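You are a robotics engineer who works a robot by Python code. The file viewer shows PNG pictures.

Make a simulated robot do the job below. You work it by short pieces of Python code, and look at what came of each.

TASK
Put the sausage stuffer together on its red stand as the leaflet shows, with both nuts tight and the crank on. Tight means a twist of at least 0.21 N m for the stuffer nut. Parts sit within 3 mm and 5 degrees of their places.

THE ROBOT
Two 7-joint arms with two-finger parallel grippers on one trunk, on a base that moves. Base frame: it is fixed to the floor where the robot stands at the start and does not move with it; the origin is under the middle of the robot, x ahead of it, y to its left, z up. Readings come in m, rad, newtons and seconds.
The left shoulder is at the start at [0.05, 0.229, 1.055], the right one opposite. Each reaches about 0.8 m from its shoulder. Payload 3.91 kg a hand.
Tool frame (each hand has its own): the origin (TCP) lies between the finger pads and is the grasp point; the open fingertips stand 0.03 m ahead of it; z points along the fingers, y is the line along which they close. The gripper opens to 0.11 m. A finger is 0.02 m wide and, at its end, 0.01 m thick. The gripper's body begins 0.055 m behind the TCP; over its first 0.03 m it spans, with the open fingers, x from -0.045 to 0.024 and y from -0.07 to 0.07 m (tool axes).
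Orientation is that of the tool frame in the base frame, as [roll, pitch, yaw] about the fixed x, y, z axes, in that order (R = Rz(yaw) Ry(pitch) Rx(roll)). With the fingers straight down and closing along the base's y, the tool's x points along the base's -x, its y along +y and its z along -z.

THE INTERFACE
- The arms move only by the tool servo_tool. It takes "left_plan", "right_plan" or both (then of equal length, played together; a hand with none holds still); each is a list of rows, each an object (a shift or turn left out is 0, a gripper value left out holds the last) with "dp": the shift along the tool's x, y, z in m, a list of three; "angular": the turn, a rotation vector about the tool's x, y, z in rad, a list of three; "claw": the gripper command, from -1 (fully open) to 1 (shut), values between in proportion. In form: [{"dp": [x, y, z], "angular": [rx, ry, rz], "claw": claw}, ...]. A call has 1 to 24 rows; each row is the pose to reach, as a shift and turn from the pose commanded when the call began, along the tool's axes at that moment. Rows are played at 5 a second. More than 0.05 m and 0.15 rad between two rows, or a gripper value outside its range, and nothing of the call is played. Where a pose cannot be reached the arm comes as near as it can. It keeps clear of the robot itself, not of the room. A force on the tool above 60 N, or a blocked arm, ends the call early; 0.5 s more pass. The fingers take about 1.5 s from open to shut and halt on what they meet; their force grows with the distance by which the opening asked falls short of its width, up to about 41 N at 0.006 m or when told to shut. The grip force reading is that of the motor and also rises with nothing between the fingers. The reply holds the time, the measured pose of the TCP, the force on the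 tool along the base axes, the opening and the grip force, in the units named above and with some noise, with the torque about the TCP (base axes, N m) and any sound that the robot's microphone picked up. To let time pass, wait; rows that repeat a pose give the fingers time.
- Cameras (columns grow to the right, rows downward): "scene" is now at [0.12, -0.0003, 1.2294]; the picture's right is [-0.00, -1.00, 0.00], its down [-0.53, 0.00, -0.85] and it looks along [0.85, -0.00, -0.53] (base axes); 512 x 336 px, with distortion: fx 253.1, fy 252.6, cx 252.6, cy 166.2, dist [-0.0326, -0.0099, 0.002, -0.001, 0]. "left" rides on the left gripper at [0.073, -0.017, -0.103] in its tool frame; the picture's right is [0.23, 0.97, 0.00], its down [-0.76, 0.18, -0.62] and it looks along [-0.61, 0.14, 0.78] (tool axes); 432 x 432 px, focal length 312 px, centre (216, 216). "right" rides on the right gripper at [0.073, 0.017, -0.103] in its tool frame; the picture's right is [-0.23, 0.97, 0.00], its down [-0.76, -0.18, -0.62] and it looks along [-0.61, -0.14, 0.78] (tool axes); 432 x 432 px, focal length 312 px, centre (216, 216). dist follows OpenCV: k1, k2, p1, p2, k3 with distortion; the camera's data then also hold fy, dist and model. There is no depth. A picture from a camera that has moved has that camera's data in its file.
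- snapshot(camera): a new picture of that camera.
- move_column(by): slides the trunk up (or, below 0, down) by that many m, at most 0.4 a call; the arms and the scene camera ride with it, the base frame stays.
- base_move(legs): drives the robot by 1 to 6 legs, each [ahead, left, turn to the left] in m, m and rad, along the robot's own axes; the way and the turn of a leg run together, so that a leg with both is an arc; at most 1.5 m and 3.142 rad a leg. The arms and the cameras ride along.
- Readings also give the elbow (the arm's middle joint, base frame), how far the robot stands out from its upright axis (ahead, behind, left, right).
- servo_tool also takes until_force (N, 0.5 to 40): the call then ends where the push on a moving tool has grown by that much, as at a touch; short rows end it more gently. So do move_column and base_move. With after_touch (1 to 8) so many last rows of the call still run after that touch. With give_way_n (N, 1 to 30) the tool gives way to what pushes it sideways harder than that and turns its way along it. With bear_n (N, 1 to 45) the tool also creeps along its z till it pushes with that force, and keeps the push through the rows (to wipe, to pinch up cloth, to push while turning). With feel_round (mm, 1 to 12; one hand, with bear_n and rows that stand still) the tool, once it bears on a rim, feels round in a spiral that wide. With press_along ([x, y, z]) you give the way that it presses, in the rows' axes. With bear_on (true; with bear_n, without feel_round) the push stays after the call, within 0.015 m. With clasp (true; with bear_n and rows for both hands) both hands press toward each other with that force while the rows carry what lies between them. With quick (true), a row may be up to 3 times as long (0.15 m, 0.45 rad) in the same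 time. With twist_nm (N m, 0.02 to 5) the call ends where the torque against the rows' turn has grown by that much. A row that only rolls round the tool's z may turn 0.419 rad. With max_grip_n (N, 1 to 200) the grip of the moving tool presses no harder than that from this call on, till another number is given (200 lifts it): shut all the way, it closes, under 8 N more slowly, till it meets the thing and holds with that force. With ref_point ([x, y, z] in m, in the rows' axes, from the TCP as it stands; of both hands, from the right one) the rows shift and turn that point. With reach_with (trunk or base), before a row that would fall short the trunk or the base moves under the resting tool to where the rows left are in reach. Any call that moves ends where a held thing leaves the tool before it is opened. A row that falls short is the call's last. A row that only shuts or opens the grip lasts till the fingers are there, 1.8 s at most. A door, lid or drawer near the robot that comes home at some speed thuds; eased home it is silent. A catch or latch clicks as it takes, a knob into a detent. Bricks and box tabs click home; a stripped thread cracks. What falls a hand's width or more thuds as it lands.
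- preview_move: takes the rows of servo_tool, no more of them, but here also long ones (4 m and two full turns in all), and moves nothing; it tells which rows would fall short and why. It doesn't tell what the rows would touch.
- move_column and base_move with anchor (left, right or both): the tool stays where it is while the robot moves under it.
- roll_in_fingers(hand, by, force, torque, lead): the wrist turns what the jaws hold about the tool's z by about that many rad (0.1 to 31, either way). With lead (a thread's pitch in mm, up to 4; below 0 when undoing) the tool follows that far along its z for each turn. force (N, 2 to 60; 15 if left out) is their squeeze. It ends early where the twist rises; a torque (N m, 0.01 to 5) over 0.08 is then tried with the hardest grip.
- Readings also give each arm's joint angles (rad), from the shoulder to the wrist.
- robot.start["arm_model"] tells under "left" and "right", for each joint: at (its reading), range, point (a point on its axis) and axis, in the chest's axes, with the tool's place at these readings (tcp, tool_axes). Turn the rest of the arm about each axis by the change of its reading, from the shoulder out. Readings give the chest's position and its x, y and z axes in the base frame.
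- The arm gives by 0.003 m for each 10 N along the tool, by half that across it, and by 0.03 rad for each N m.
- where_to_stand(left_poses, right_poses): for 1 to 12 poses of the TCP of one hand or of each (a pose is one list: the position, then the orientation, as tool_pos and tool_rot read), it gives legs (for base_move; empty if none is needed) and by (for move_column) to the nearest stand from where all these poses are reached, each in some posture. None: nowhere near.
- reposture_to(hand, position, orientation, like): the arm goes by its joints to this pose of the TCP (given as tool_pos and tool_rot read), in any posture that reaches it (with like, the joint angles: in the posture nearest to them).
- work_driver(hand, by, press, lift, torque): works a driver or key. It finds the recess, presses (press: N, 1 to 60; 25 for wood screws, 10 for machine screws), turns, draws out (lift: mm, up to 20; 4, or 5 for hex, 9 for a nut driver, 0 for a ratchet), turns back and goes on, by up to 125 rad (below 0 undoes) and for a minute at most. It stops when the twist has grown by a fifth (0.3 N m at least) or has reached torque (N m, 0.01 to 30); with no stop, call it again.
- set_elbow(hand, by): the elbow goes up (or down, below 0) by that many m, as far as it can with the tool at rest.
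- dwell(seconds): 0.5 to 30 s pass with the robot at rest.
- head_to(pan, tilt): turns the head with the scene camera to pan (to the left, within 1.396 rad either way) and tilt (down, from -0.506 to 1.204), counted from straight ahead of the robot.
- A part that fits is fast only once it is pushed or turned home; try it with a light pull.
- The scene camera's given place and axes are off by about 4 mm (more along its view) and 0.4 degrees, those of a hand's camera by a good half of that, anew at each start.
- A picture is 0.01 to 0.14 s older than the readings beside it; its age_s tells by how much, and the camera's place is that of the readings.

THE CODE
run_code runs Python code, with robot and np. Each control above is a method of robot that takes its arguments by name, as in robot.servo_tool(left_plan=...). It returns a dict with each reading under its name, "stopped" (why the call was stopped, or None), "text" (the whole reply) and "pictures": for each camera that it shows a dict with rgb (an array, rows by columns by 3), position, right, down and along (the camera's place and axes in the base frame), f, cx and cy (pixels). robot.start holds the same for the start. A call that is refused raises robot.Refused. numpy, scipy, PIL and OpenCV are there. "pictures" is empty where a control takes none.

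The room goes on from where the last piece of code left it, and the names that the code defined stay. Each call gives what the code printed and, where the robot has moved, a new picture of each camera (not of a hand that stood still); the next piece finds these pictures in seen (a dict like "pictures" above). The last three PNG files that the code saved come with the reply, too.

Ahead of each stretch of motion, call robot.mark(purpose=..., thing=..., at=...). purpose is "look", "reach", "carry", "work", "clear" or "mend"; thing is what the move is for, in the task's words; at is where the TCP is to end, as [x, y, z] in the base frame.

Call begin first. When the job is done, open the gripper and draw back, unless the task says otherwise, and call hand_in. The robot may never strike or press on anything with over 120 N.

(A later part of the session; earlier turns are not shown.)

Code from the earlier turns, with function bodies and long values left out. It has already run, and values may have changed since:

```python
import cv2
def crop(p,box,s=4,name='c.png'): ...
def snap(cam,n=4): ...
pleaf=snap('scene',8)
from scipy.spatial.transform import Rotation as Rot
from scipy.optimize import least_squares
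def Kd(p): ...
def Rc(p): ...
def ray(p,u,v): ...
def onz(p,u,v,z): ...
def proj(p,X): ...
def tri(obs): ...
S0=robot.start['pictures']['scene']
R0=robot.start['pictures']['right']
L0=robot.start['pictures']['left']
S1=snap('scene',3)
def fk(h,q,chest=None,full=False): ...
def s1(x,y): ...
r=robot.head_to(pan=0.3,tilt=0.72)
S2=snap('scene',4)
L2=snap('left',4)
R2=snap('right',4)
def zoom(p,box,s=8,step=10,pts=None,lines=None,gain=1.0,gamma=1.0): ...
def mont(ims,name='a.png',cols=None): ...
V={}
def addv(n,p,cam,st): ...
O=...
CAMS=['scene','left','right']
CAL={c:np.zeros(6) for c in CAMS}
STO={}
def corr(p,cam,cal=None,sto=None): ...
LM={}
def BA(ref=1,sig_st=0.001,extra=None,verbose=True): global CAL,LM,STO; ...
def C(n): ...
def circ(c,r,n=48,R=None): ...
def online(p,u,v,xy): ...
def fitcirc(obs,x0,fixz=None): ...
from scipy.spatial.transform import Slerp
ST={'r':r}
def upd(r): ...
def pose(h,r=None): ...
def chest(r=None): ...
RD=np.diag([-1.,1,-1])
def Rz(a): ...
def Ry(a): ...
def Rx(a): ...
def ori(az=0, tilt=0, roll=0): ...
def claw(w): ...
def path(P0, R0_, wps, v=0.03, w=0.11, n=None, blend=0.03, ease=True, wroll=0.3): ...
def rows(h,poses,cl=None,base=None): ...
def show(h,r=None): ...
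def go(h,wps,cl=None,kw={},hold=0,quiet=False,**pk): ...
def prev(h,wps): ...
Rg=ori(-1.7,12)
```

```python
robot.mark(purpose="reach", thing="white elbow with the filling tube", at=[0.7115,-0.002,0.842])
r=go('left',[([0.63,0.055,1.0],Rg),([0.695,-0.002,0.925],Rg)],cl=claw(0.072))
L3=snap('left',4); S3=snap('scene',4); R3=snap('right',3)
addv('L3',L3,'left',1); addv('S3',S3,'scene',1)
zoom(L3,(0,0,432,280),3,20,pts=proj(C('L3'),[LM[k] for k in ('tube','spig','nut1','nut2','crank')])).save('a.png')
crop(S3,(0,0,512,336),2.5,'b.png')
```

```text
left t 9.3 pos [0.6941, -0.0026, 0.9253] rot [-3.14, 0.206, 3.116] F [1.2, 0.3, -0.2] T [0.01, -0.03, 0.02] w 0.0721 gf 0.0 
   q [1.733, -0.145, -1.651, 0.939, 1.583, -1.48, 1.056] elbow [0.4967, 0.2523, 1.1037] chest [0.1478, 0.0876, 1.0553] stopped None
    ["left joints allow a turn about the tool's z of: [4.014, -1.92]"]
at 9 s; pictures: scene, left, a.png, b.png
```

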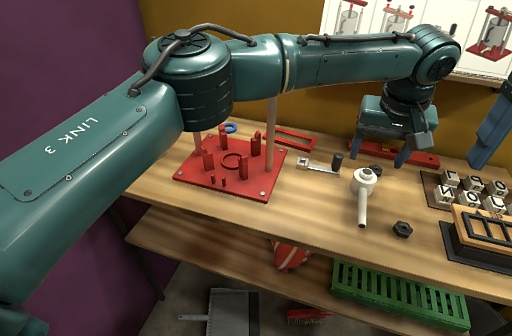

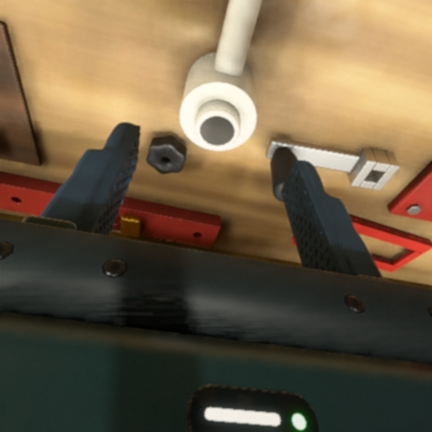

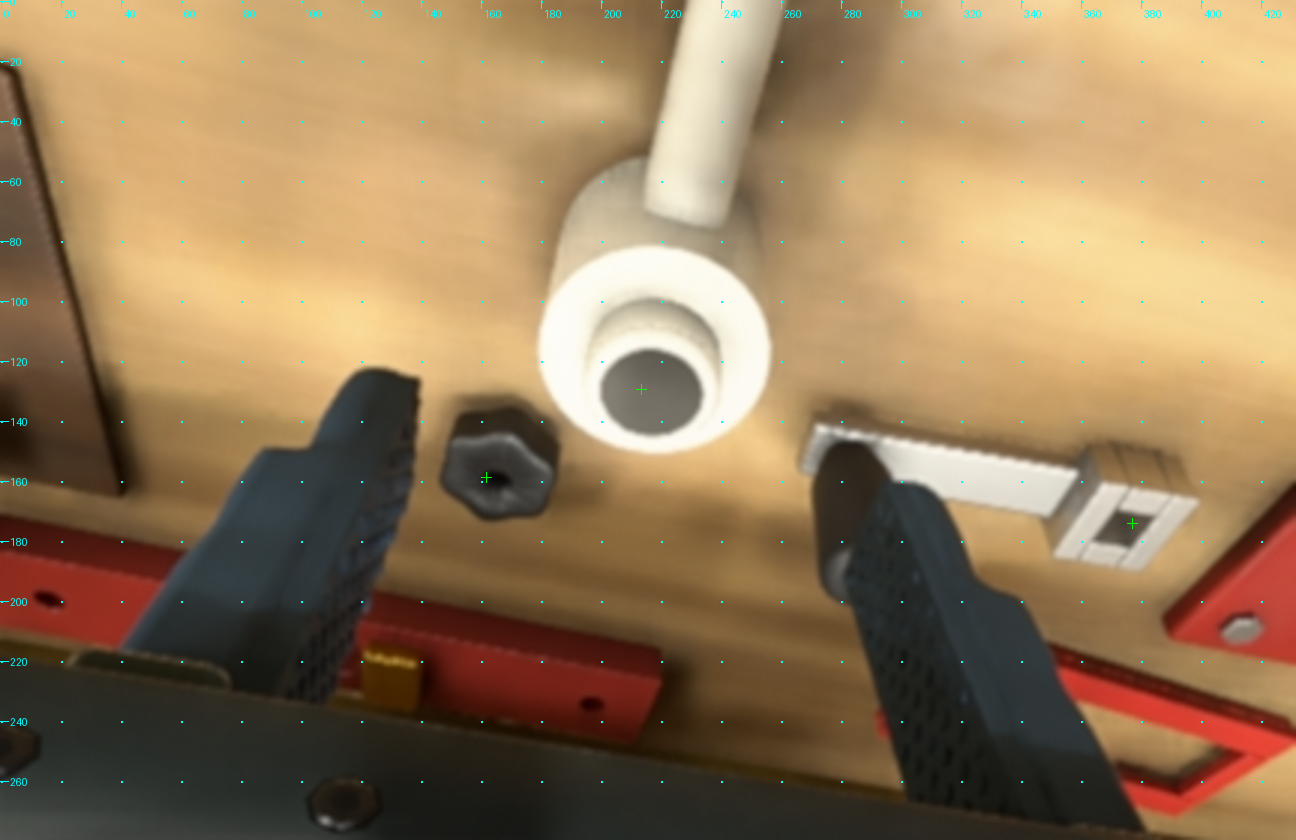

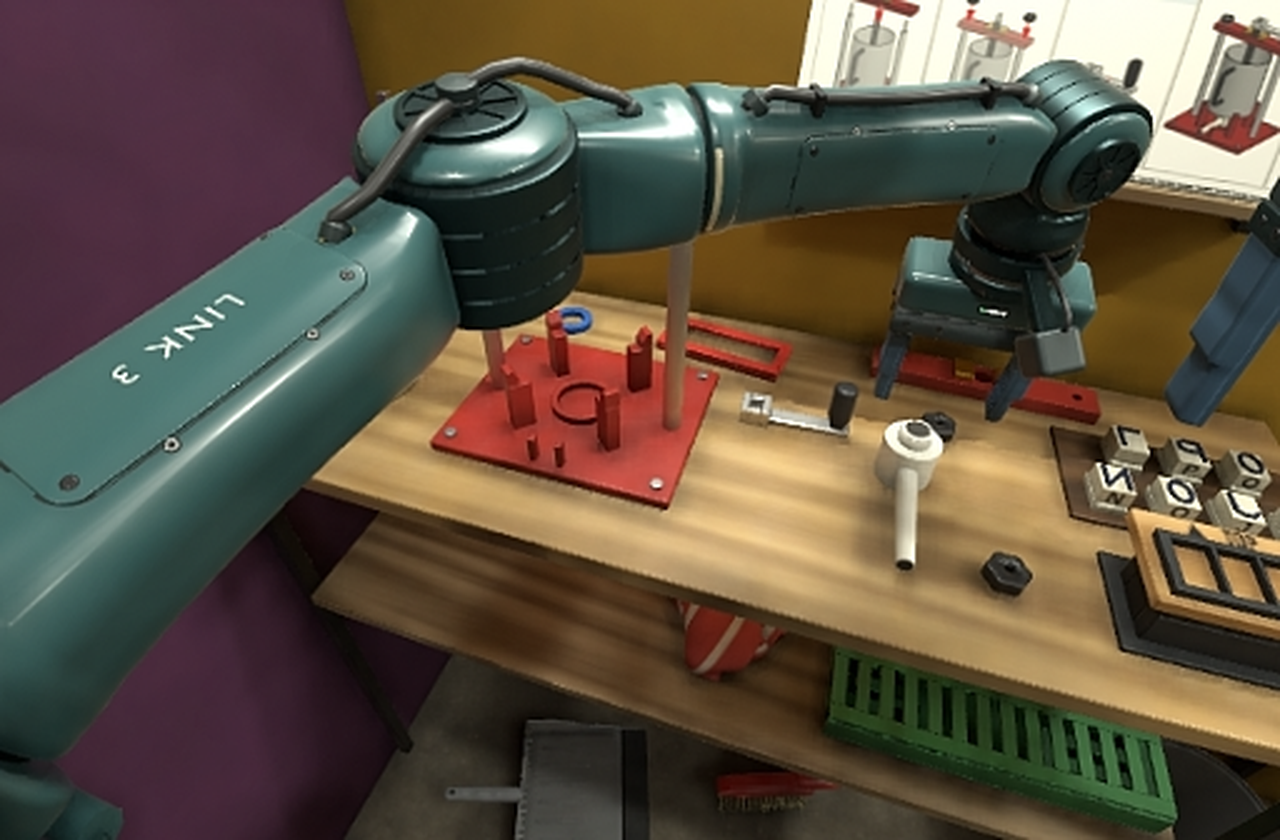

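```python
mont([zoom(L3,(135,70,265,180),6),zoom(L3,(335,135,432,225),7)],'a.png')
mont([zoom(L3,(100,110,160,190),7),zoom(L3,(265,140,325,220),7),zoom(L3,(0,180,40,215),7),zoom(L0,(60,100,120,180),7),zoom(L0,(300,155,360,235),7),zoom(L3,(180,215,230,250),7)],'b.png',cols=3)
zoom(S3,(255,120,330,180),12).save('c.png')
```

```text
at 9 s; pictures: a.png, b.png, c.png
```

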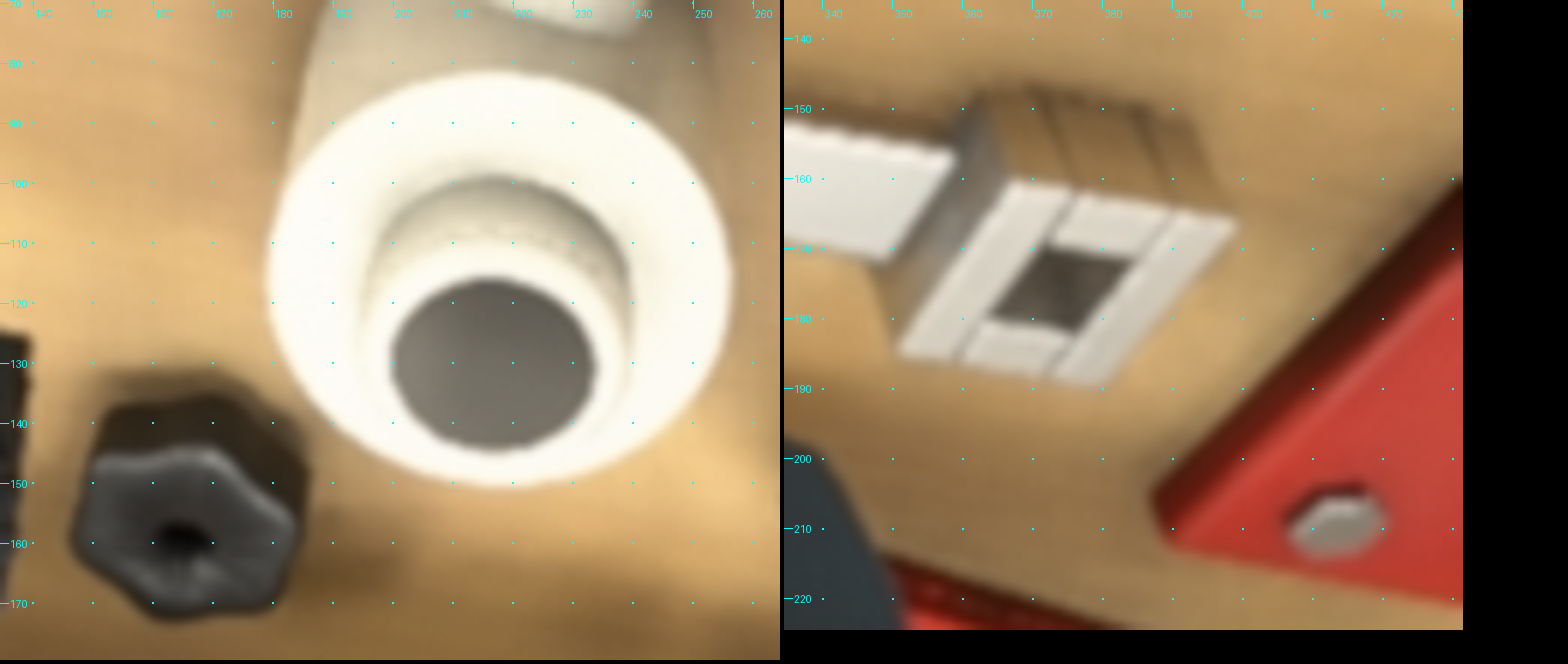

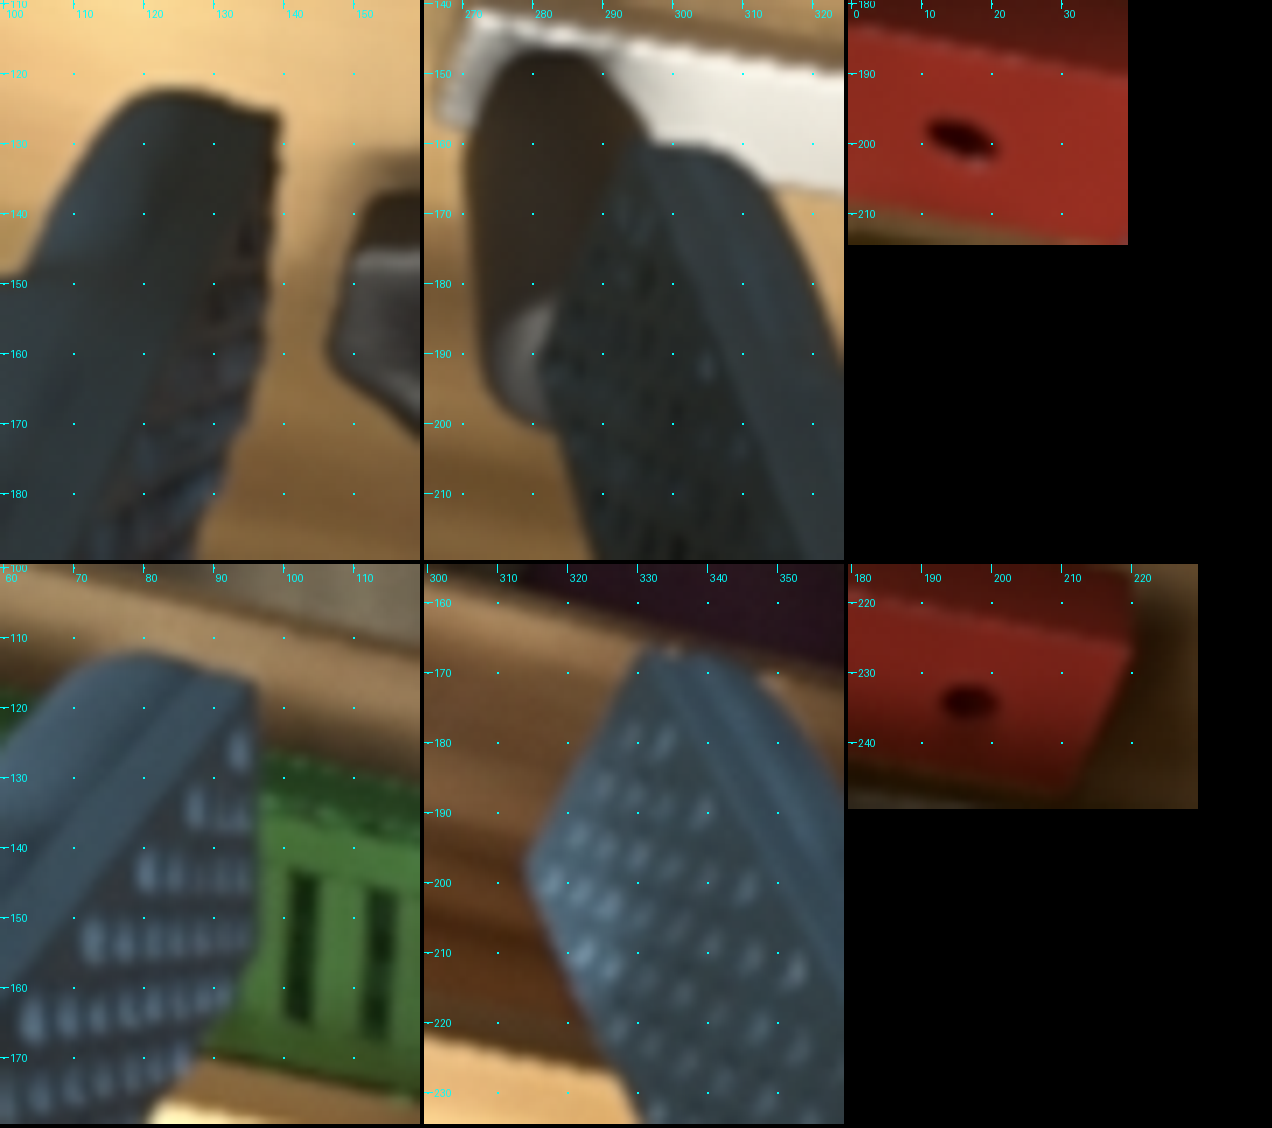

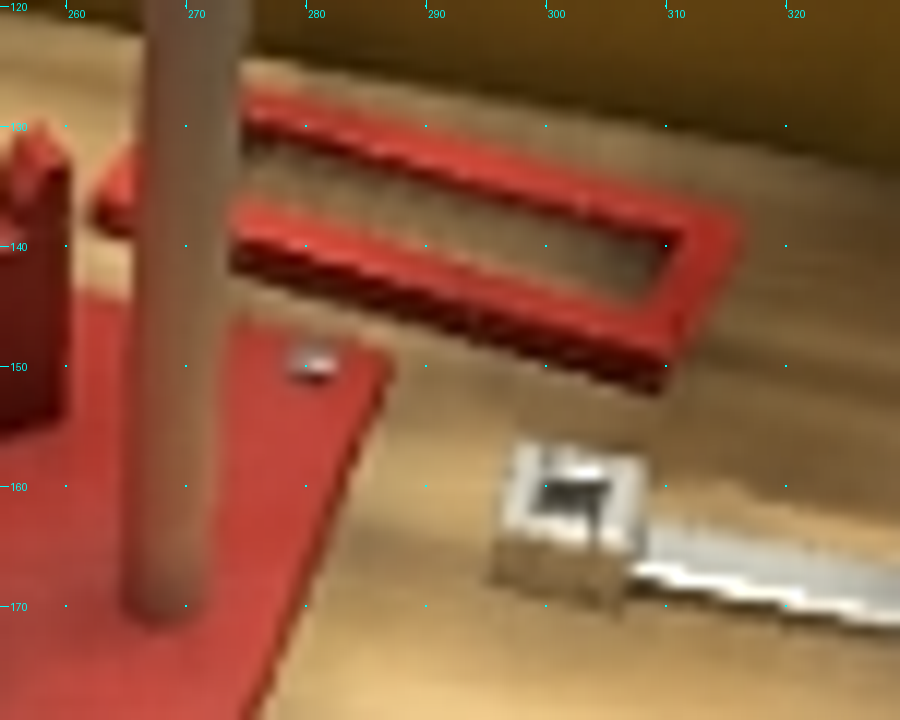

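```python
print(S2['position'],S3['position'],S2['along'],S3['along'])
def addo(v,**k):
    for n,uv in k.items(): O.setdefault(n,{})[v]=uv
addo('L3',spig=(216.8,130.2),nut2=(164.3,159.6),crank=(374.2,175.7),barL=(196.8,234.3),barR=(15.8,199.3),sBR=(413.5,209.8))
addo('S3',sBR=(280.5,149.1),crank=(302.3,160.4))
rL3=ST['r']
FING=[(L3,'left',pose('left',rL3),[((.01,-.03605,.03),(140.3,125.5)),((-.01,.03605,.03),(280.5,192))]),
      (L0,'left',pose('left',robot.start),[((.01,-.0549,.03),(96.5,115.8)),((-.01,-.0549,.03),(96.5,155)),((.01,.0549,.03),(331,165.8)),((-.01,.0549,.03),(313.7,197.5))])]
def fing(lm,cal):
    out=[]
    for p,c,(P,R),obs in FING:
        e=proj(corr(p,c,cal),[P+R@np.array(x) for x,_ in obs])-np.array([u for _,u in obs]); out+=list(e.ravel()/1.5)
    return out
print(np.array(fing(None,{c:np.zeros(6) for c in CAMS}))*1.5)
BA()
print(np.array(fing(None,CAL))*1.5)
```

```text
[0.257  0.114  1.2149] [0.257  0.1139 1.2155] [ 0.7169  0.2256 -0.6597] [ 0.7169  0.2258 -0.6596]
[ 1.2816  3.4737 -0.8545  3.5049  3.8846  7.366   3.7942  7.4408 -1.0135  6.5192 -0.6565  6.7935]
cost 25.95309176336844 149 69
{'scene': array([0.0037, 0.0005, 0.0091, 0.0003, 0.0006, 0.0016]), 'left': array([ 0.0012, -0.0003, -0.0007, -0.0005,  0.0045,  0.0011]), 'right': array([ 0.0011, -0.0019, -0.0027,  0.0017,  0.0038, -0.0031])} {0: array([ 0.0001, -0.0009, -0.0005])}
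{'L0': {'tube': (-0.9, -0.3)}}
sFR [0.6184 0.2022 0.8145] [1.753  1.4989 2.0402]
sFL [0.6243 0.4025 0.8135] [4.2604 3.4909 3.8107]
sBL [0.7788 0.3955 0.8166] [6.9922 4.2444 4.6519]
pegR [0.6166 0.2881 0.837 ] [1.7709 1.6317 1.93  ]
pegL [0.6161 0.3127 0.8379] [1.8226 1.7134 1.9868]
tube [0.5895 0.0028 0.8196] [1.6163 1.3233 1.9471]
spig [ 0.7104 -0.0002  0.852 ] [1.7766 1.3143 1.9985]
nut1 [ 0.6133 -0.0757  0.8137] [1.6992 1.3393 2.0766]
nut2 [ 0.7721 -0.0325  0.8157] [2.3897 1.3443 2.5177]
crank [0.748  0.1376 0.8161] [1.4986 1.4801 1.7434]
knob [0.7516 0.06   0.8479] [4.5017 1.4599 3.1089]
barL [0.8686 0.009  0.8134] [3.5408 1.4357 2.7489]
barR [ 0.8608 -0.1718  0.8111] [3.3245 2.0314 2.7171]
barC [ 0.865  -0.0808  0.8135] [5.5718 1.8721 3.5349]
seal [0.8559 0.3721 0.8023] [8.3568 4.2403 5.1071]
sBR [0.7803 0.199  0.8126] [1.7597 1.8312 1.9729]
[-2.637   4.3978 -4.9544  3.9481  0.0413  8.3085  0.1726  8.1784 -5.62    7.0961 -4.8926  7.1404]
at 9 s; pictures: none, as the robot has not moved
```

```python
Rg=ori(-1.5,12)
robot.mark(purpose="reach", thing="white elbow with the filling tube", at=[0.707,-0.0006,0.843])
ps=path(*pose('left'),[([0.707,-0.0006,0.843],Rg)],v=0.02)
ps+=ps[-1:]*2
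r=upd(robot.servo_tool(left_plan=rows('left',ps,[claw(0.072)]*(len(ps)-1)+[1.0]),max_grip_n=30)); show('left')
L4=snap('left',4); rL4=ST['r']; addv('L4',L4,'left',1)
zoom(L4,(80,0,350,280),4,20).save('a.png')
```

```text
left t 12.5 pos [0.7081, 0.0011, 0.8428] rot [3.14, 0.215, 3.115] F [0.4, 0.2, -0.8] T [0.01, -0.02, 0.02] w 0.0471 gf 24.4 
   q [1.599, -0.164, -1.738, 0.885, 1.515, -1.346, 1.04] elbow [0.4987, 0.249, 1.0595] chest [0.1478, 0.0877, 1.0552] stopped None
    ["left joints allow a turn about the tool's z of: [4.014, -1.92]"]
at 13 s; pictures: scene, left, a.png
```

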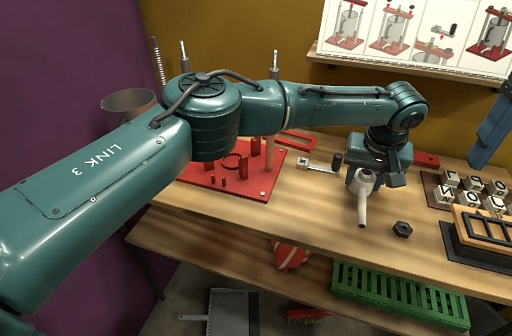

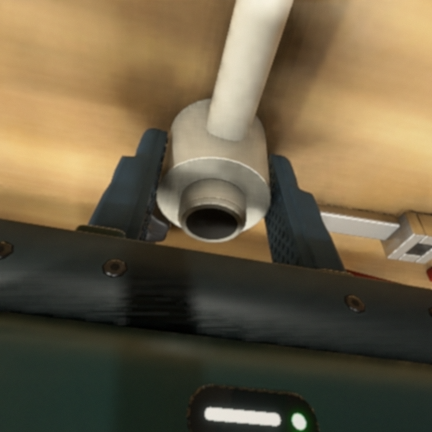

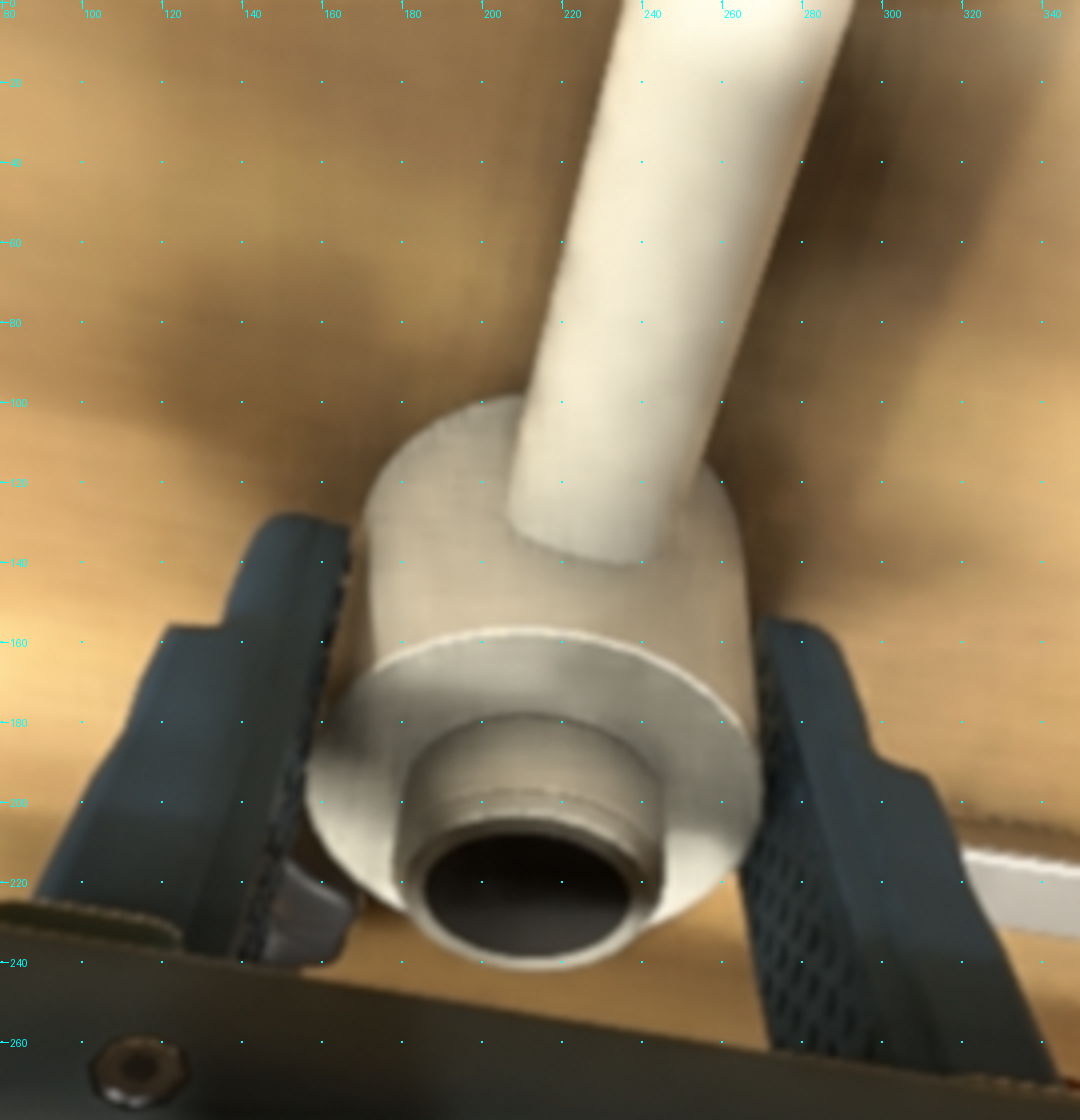

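```python
S4=snap('scene',6); addv('S4',S4,'scene',1)
zoom(S4,(135,25,295,100),8).save('a.png')
addo('L4',spigH=(211.7,223.2),crank=(418,249))
zoom(L4,(370,200,432,280),8).save('b.png')
def edgefit(p,c,r,R=None,arc=(0,360),n=60,half=3.0,sign=0,ch=None,minc=6):
    # edge points near a projected circle, found along the normals
    g=p['rgb'].astype(np.float32)
    a=np.radians(np.linspace(arc[0],arc[1],n)); U=np.stack([np.cos(a),np.sin(a),0*a],1); Tn=np.stack([-np.sin(a),np.cos(a),0*a],1)
    if R is not None: U=U@R.T;Tn=Tn@R.T
    X=np.array(c)+r*U; x=proj(p,X); t=proj(p,X+1e-4*Tn)-x; o=proj(p,X+1e-4*U)-x
    nn=np.stack([t[:,1],-t[:,0]],1); nn/=np.linalg.norm(nn,axis=1)[:,None]; nn*=np.sign((nn*o).sum(1))[:,None]
    s=np.arange(-half,half+.01,.1); pts=[]
    for xi,ni in zip(x,nn):
        q=(xi+s[:,None]*ni).astype(np.float32)
        f=lambda d:cv2.remap(g,(q[:,0]+d*ni[0]).astype(np.float32)[None],(q[:,1]+d*ni[1]).astype(np.float32)[None],cv2.INTER_CUBIC)[0]
        d=f(.7)-f(-.7)
        m=np.linalg.norm(d,axis=1) if sign==0 else sign*(d@(np.array(ch) if ch is not None else np.ones(3)/3))
        k=m.argmax()
        if m[k]>minc and 0<k<len(s)-1:
            wg=np.clip(m-0.7*m[k],0,None)*(np.abs(s-s[k])<1.5); pts.append(xi+ni*(wg@s)/wg.sum())
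    return np.array(pts)
def refine(p,c,r,z=None,fixr=False,it=3,**k):
    c=np.array(c,float)
    for i in range(it):
        pts=edgefit(p,c,r,**k); X=np.array([onz(p,u,v,c[2]) for u,v in pts])
        s=least_squares(lambda x:1000*(np.hypot(X[:,0]-x[0],X[:,1]-x[1])-(r if fixr else x[2])),[c[0],c[1],r],loss='soft_l1',f_scale=.2,x_scale=1e-3)
        c[:2]=s.x[:2]; r=r if fixr else s.x[2]
    return c,r,np.round(np.median(np.abs(s.fun)),2),len(pts)
for v,c in (('L3',LM['spig']),('L4',LM['spig']+[0,.001,0]),('R2',LM['spig'])):
    q=refine(C(v),c,0.0098,sign=1,half=4); print(v,q,proj(C(v),q[0]))
for v in ('L3','L4','R2'):
    q=refine(C(v),LM['spig']-[0,0,0.013],0.024,half=4,arc=(0,360) if v!='L4' else (60,300)); print(v,q,proj(C(v),q[0]))
```

```text
L3 (array([ 0.7109, -0.0001,  0.852 ]), np.float64(0.010098857977310749), np.float64(0.06), 60) [[216.6814 130.97  ]]
L4 (array([0.7115, 0.0021, 0.852 ]), np.float64(0.011246133414393384), np.float64(0.25), 56) [[212.0008 222.5947]]
R2 (array([ 0.7111, -0.0002,  0.852 ]), np.float64(0.010130006225575937), np.float64(0.21), 60) [[323.3423 205.3507]]
L3 (array([ 0.7113, -0.0001,  0.839 ]), np.float64(0.024241361452170377), np.float64(0.05), 60) [[217.4393 119.335 ]]
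L4 (array([0.7134, 0.0017, 0.839 ]), np.float64(0.024244334108897016), np.float64(0.15), 44) [[211.807  201.5641]]
R2 (array([ 0.7109, -0.0003,  0.839 ]), np.float64(0.024361556973101692), np.float64(0.27), 59) [[320.6826 199.5452]]
at 13 s; pictures: a.png, b.png
```

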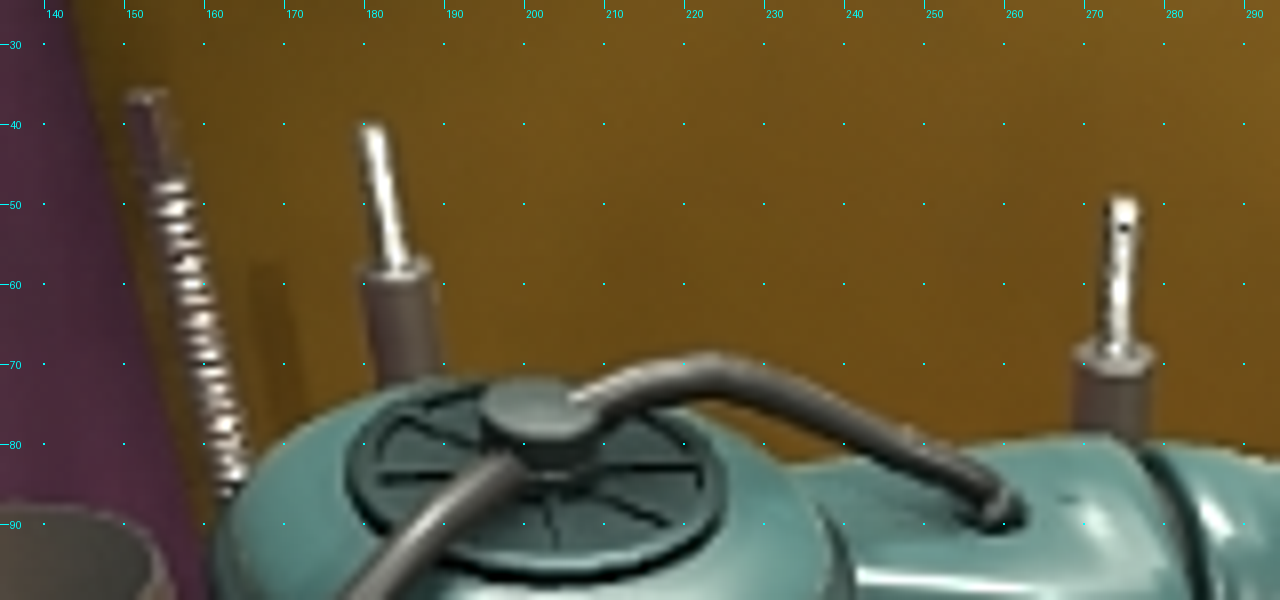

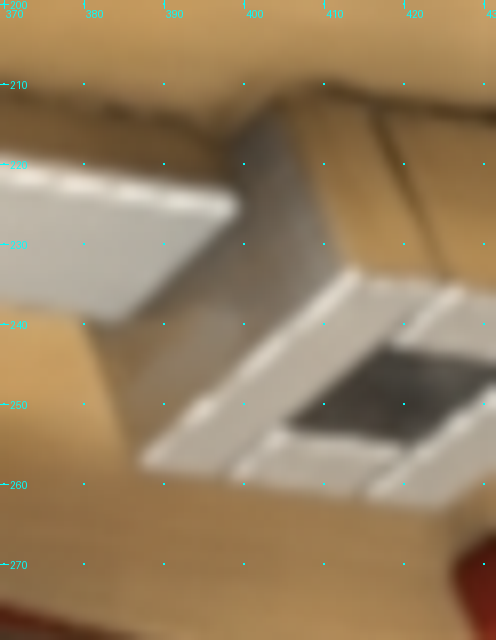

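```python
O['spig']['L3']=(216.7,130.9); O['spig']['R2']=(323.35,205.3); O['crank']['L4']=(419.3,248.8)
BA(verbose=False)
robot.mark(purpose="carry", thing="white elbow to the ring of the red stand", at=[0.696,0.2995,0.853])
r=go('left',[([0.703,0.003,0.905],Rg),([0.615,0.10,0.935],Rg),([0.61,0.292,0.935],Rg),([0.695,0.2995,0.93],Rg)],v=0.032,blend=0.035)
L5=snap('left',4); rL5=ST['r']; addv('L5',L5,'left',1); S5=snap('scene',4); addv('S5',S5,'scene',1)
zoom(L5,(0,0,432,280),3,20,lines=[proj(C('L5'),circ([0.70,0.2995,0.816],0.026))]).save('a.png')
zoom(S5,(130,20,330,220),5).save('b.png')
```

```text
left t 14.4 pos [0.6573, 0.0554, 0.9222] rot [-3.136, 0.213, 3.117] F [0.3, 0.2, 0.6] T [-0.03, 0.03, -0.01] w 0.0236 gf 0.2 
   q [1.759, 0.112, -1.655, 1.367, 1.567, -1.471, 1.227] elbow [0.5027, 0.3323, 1.1109] chest [0.1452, 0.0884, 1.0547] stopped stopped in row 8 (left hand): the held thing left the tool; the commanded pose is now the measured one
    ["left joints allow a turn about the tool's z of: [4.189, -1.745]", 'stopped in row 8 (left hand): the held thing left the tool; the commanded pose is now the measured one']
at 15 s; pictures: scene, left, a.png, b.png
```

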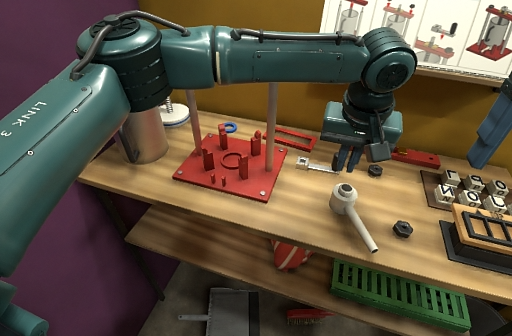

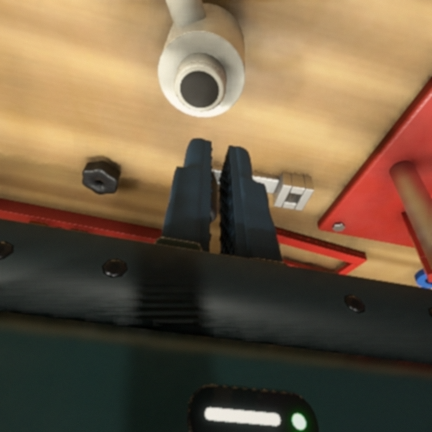

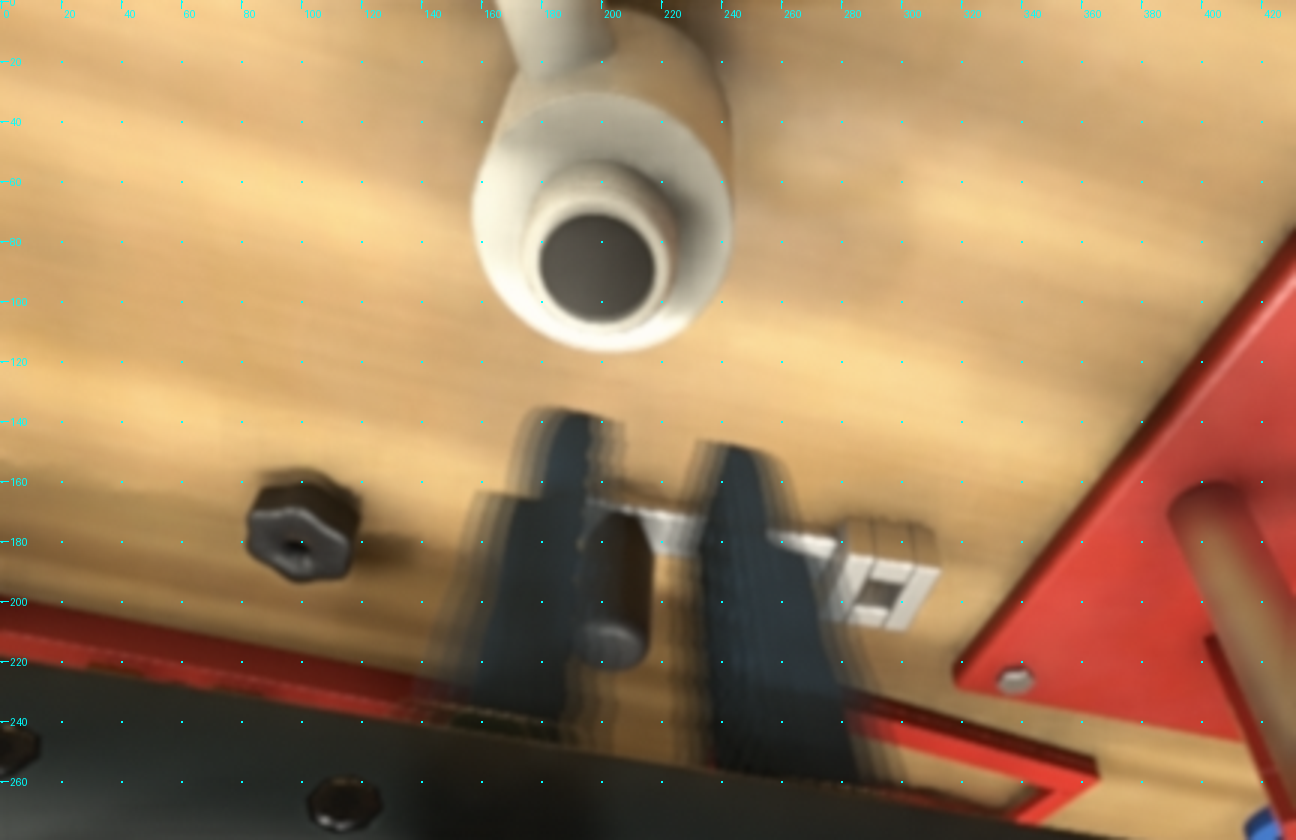

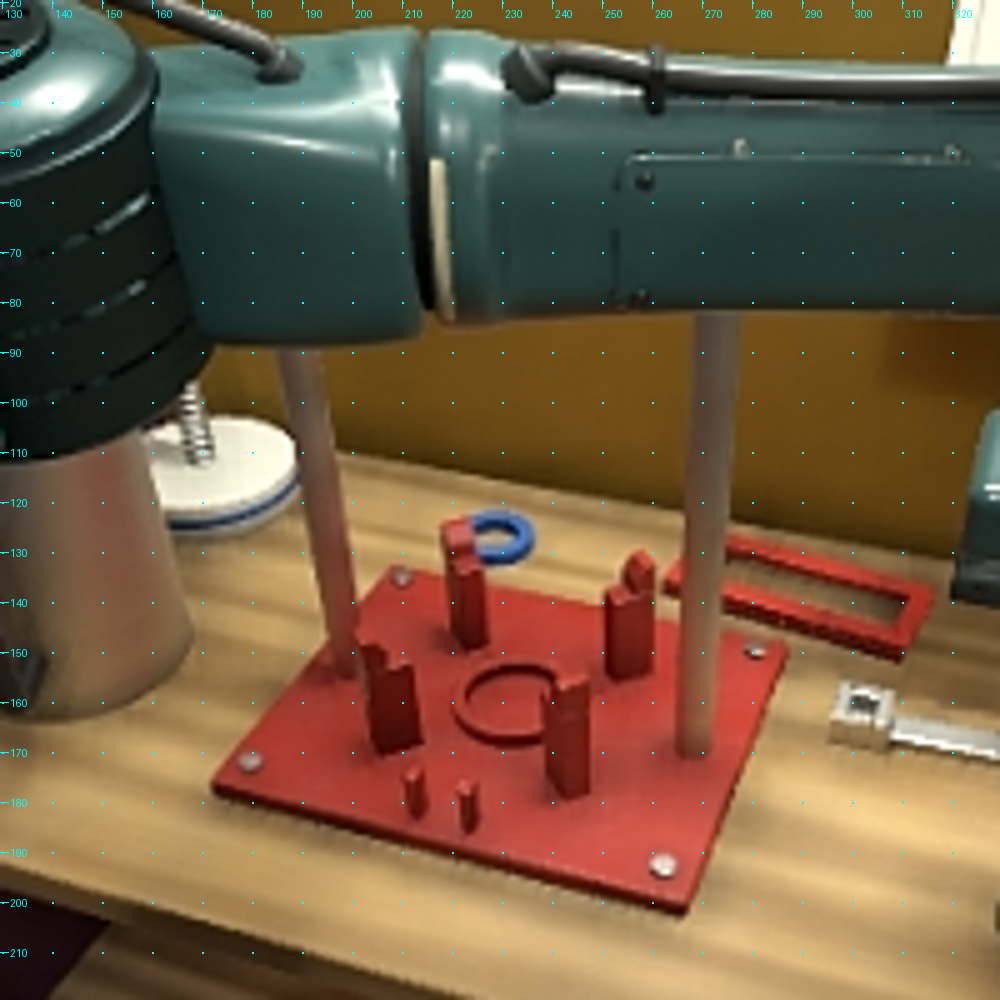

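```python
L5=snap('left',4); addv('L5',L5,'left',1); R5=snap('right',4); addv('R5',R5,'right',1)
print(rL5['text'])
c0=onz(C('L5'),198.7,89,0.852)
q=refine(C('L5'),c0,0.0101,sign=1); print(q)
q2=refine(C('L5'),q[0]-[0,0,0.013],0.0242,arc=(-120,120)); print(q2)
zoom(L5,(60,0,432,260),3.5,20,pts=proj(C('L5'),[LM[k] for k in ('nut2','crank','knob','sBR')]),lines=[proj(C('L5'),circ(q2[0],0.024)),proj(C('L5'),circ([*q2[0][:2],0.797],0.024))]).save('a.png')
zoom(S5,(310,165,420,260),9,pts=proj(C('S5'),[q[0],LM['nut1']]),lines=[proj(C('S5'),circ([*q2[0][:2],0.797],0.024))]).save('b.png')
zoom(R5,(200,40,432,260),4,20).save('c.png')
```

```text
time: 14.4
left_tool_pos: [0.6573, 0.0554, 0.9222]
left_tool_rot: [-3.136, 0.213, 3.117]
left_wrist_force: [0.3, 0.2, 0.6]
left_ft_torque: [-0.03, 0.03, -0.01]
left_width: 0.0236
left_finger_force: 0.2
left_joint angles: [1.759, 0.112, -1.655, 1.367, 1.567, -1.471, 1.227]
left_elbow: [0.5027, 0.3323, 1.1109]
right_tool_pos: [0.5163, -0.1039, 1.0792]
right_tool_rot: [3.14, 0.0, -3.137]
right_wrist_force: [0.0, -0.1, -0.8]
right_ft_torque: [0.03, -0.01, -0.03]
right_width: 0.1099
right_finger_force: 0.0
right_joint angles: [1.899, 0.81, -1.239, 1.906, -1.133, 2.011, -1.908]
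right_elbow: [0.4127, -0.3502, 1.1346]
left joints allow a turn about the tool's z of: [4.189, -1.745]
trunk travel left (down, up): [-0.274, 0.229]
robot x, y, heading: [0.1462, 0.088, 0.001]
stands out: [0.542, 0.295, 0.303, 0.508]
chest position: [0.1452, 0.0884, 1.0547]
chest axes: [[1.0, 0.004, 0.0003], [-0.004, 1.0, -0.0006], [-0.0003, 0.0006, 1.0]]
head pan, tilt: [0.3, 0.721]
stopped in row 8 (left hand): the held thing left the tool; the commanded pose is now the measured one
(array([0.6469, 0.0413, 0.852 ]), np.float64(0.010192538803222458), np.float64(0.02), 60)
(array([0.6475, 0.0411, 0.839 ]), np.float64(0.023924748362234443), np.float64(0.07), 60)
at 15 s; pictures: a.png, b.png, c.png
```

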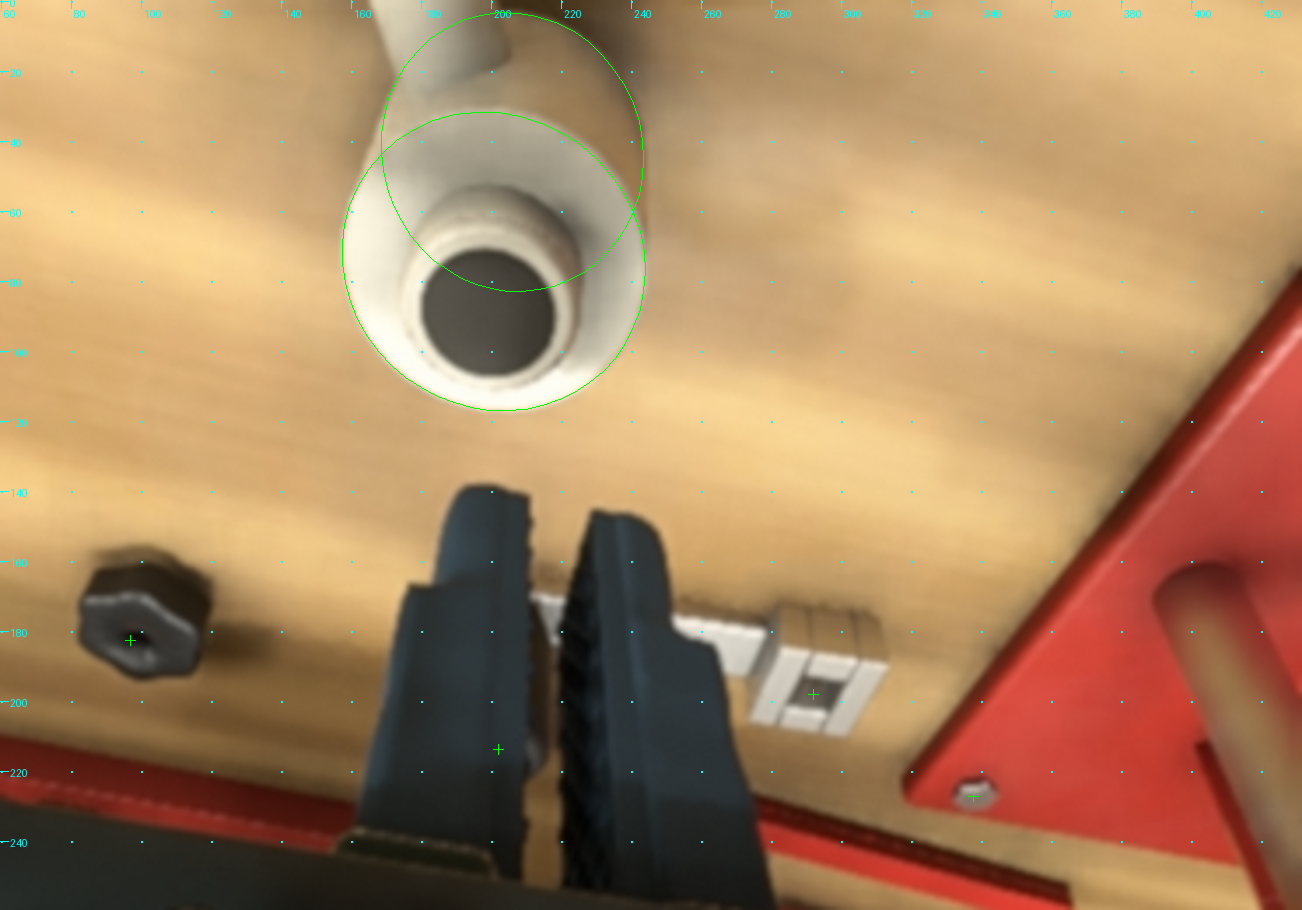

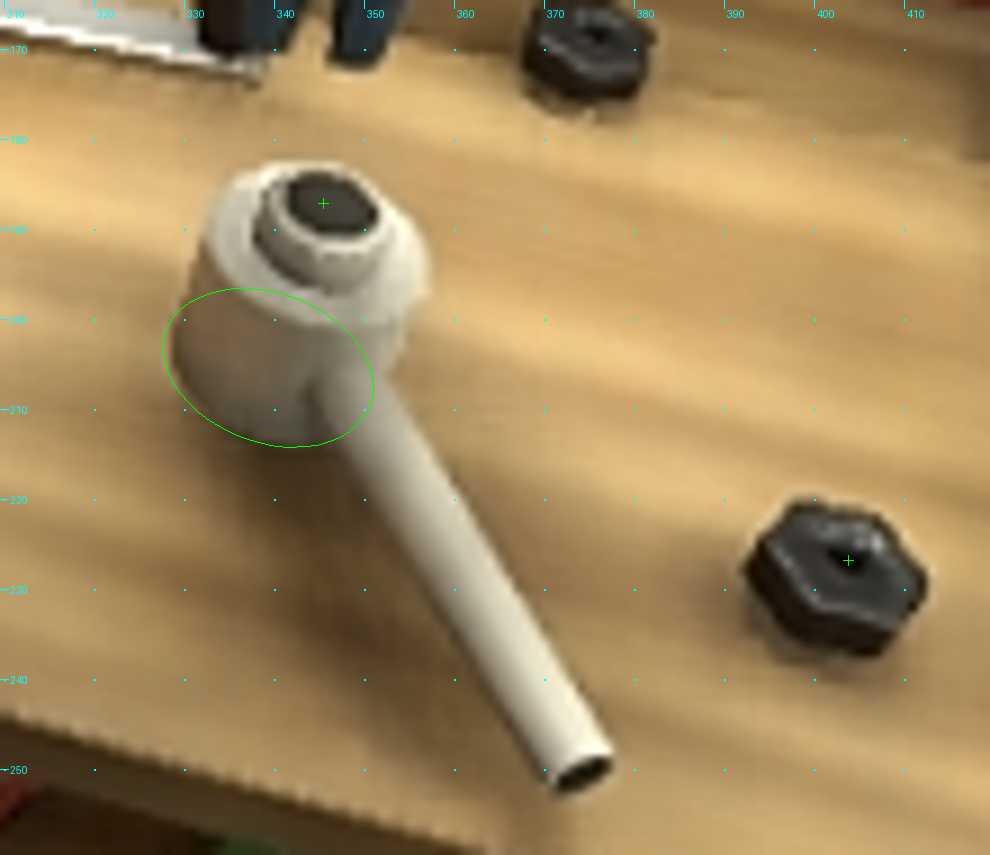

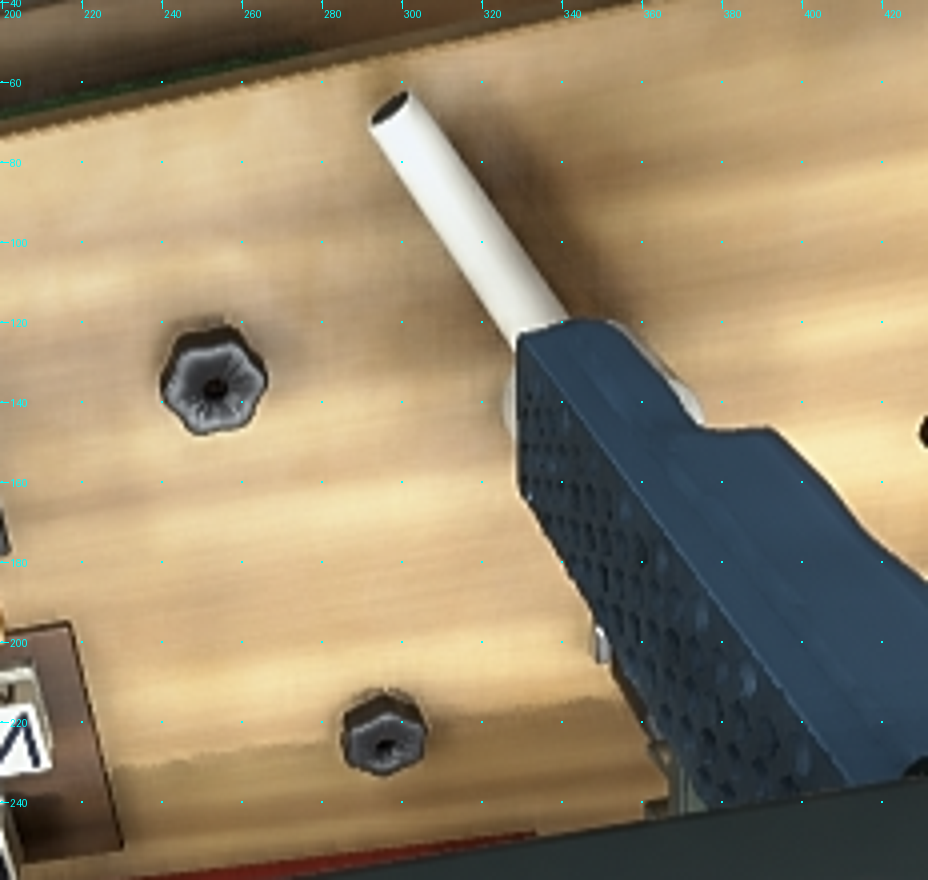

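```python
tb,e=tri([(C('S5'),374.3,250.2),(C('R5'),297,66.3)]); print(tb,e)
tb=(onz(C('S5'),374.3,250.2,LM['tube'][2])+onz(C('R5'),297,66.3,LM['tube'][2]))/2
ec=np.array([0.6472,0.0412]); yaw_e=np.degrees(np.arctan2(*(ec-tb[:2])[::-1])); print(tb,yaw_e,np.linalg.norm(ec-tb[:2]))
Rg=ori(yaw_e,0)
robot.mark(purpose="mend", thing="white elbow that slipped", at=[*ec,0.839])
r=go('left',[([*ec,0.90],Rg)],cl=claw(0.074),n=7,kw=dict(max_grip_n=200),hold=0)
L6=snap('left',3); addv('L6',L6,'left',1)
q=refine(C('L6'),[*ec,0.852],0.0101,sign=1); print(q)
zoom(L6,(60,0,400,260),3.5,20,lines=[proj(C('L6'),circ([*ec,0.839],0.024)),proj(C('L6'),[[*ec,0.8196],tb])]).save('a.png')
```

```text
[ 0.54   -0.0178  0.8215] [array([0.1, 0.2]), array([0.2, 0.2])]
[ 0.5401 -0.0178  0.8212] 28.8560674231086 0.12226149938662452
left t 16.9 pos [0.6475, 0.0387, 0.8985] rot [-3.139, -0.001, -2.639] F [0.4, -0.6, -0.6] T [0.02, -0.02, 0.0] w 0.0735 gf 0.0 
   q [1.686, 0.019, -1.635, 1.171, 1.703, -1.557, 1.646] elbow [0.5056, 0.3056, 1.0907] chest [0.1456, 0.0888, 1.056] stopped None
    ["left joints allow a turn about the tool's z of: [4.538, -1.396]"]
(array([0.647 , 0.0397, 0.852 ]), np.float64(0.010228337167387976), np.float64(0.03), 60)
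at 17 s; pictures: scene, left, a.png
```

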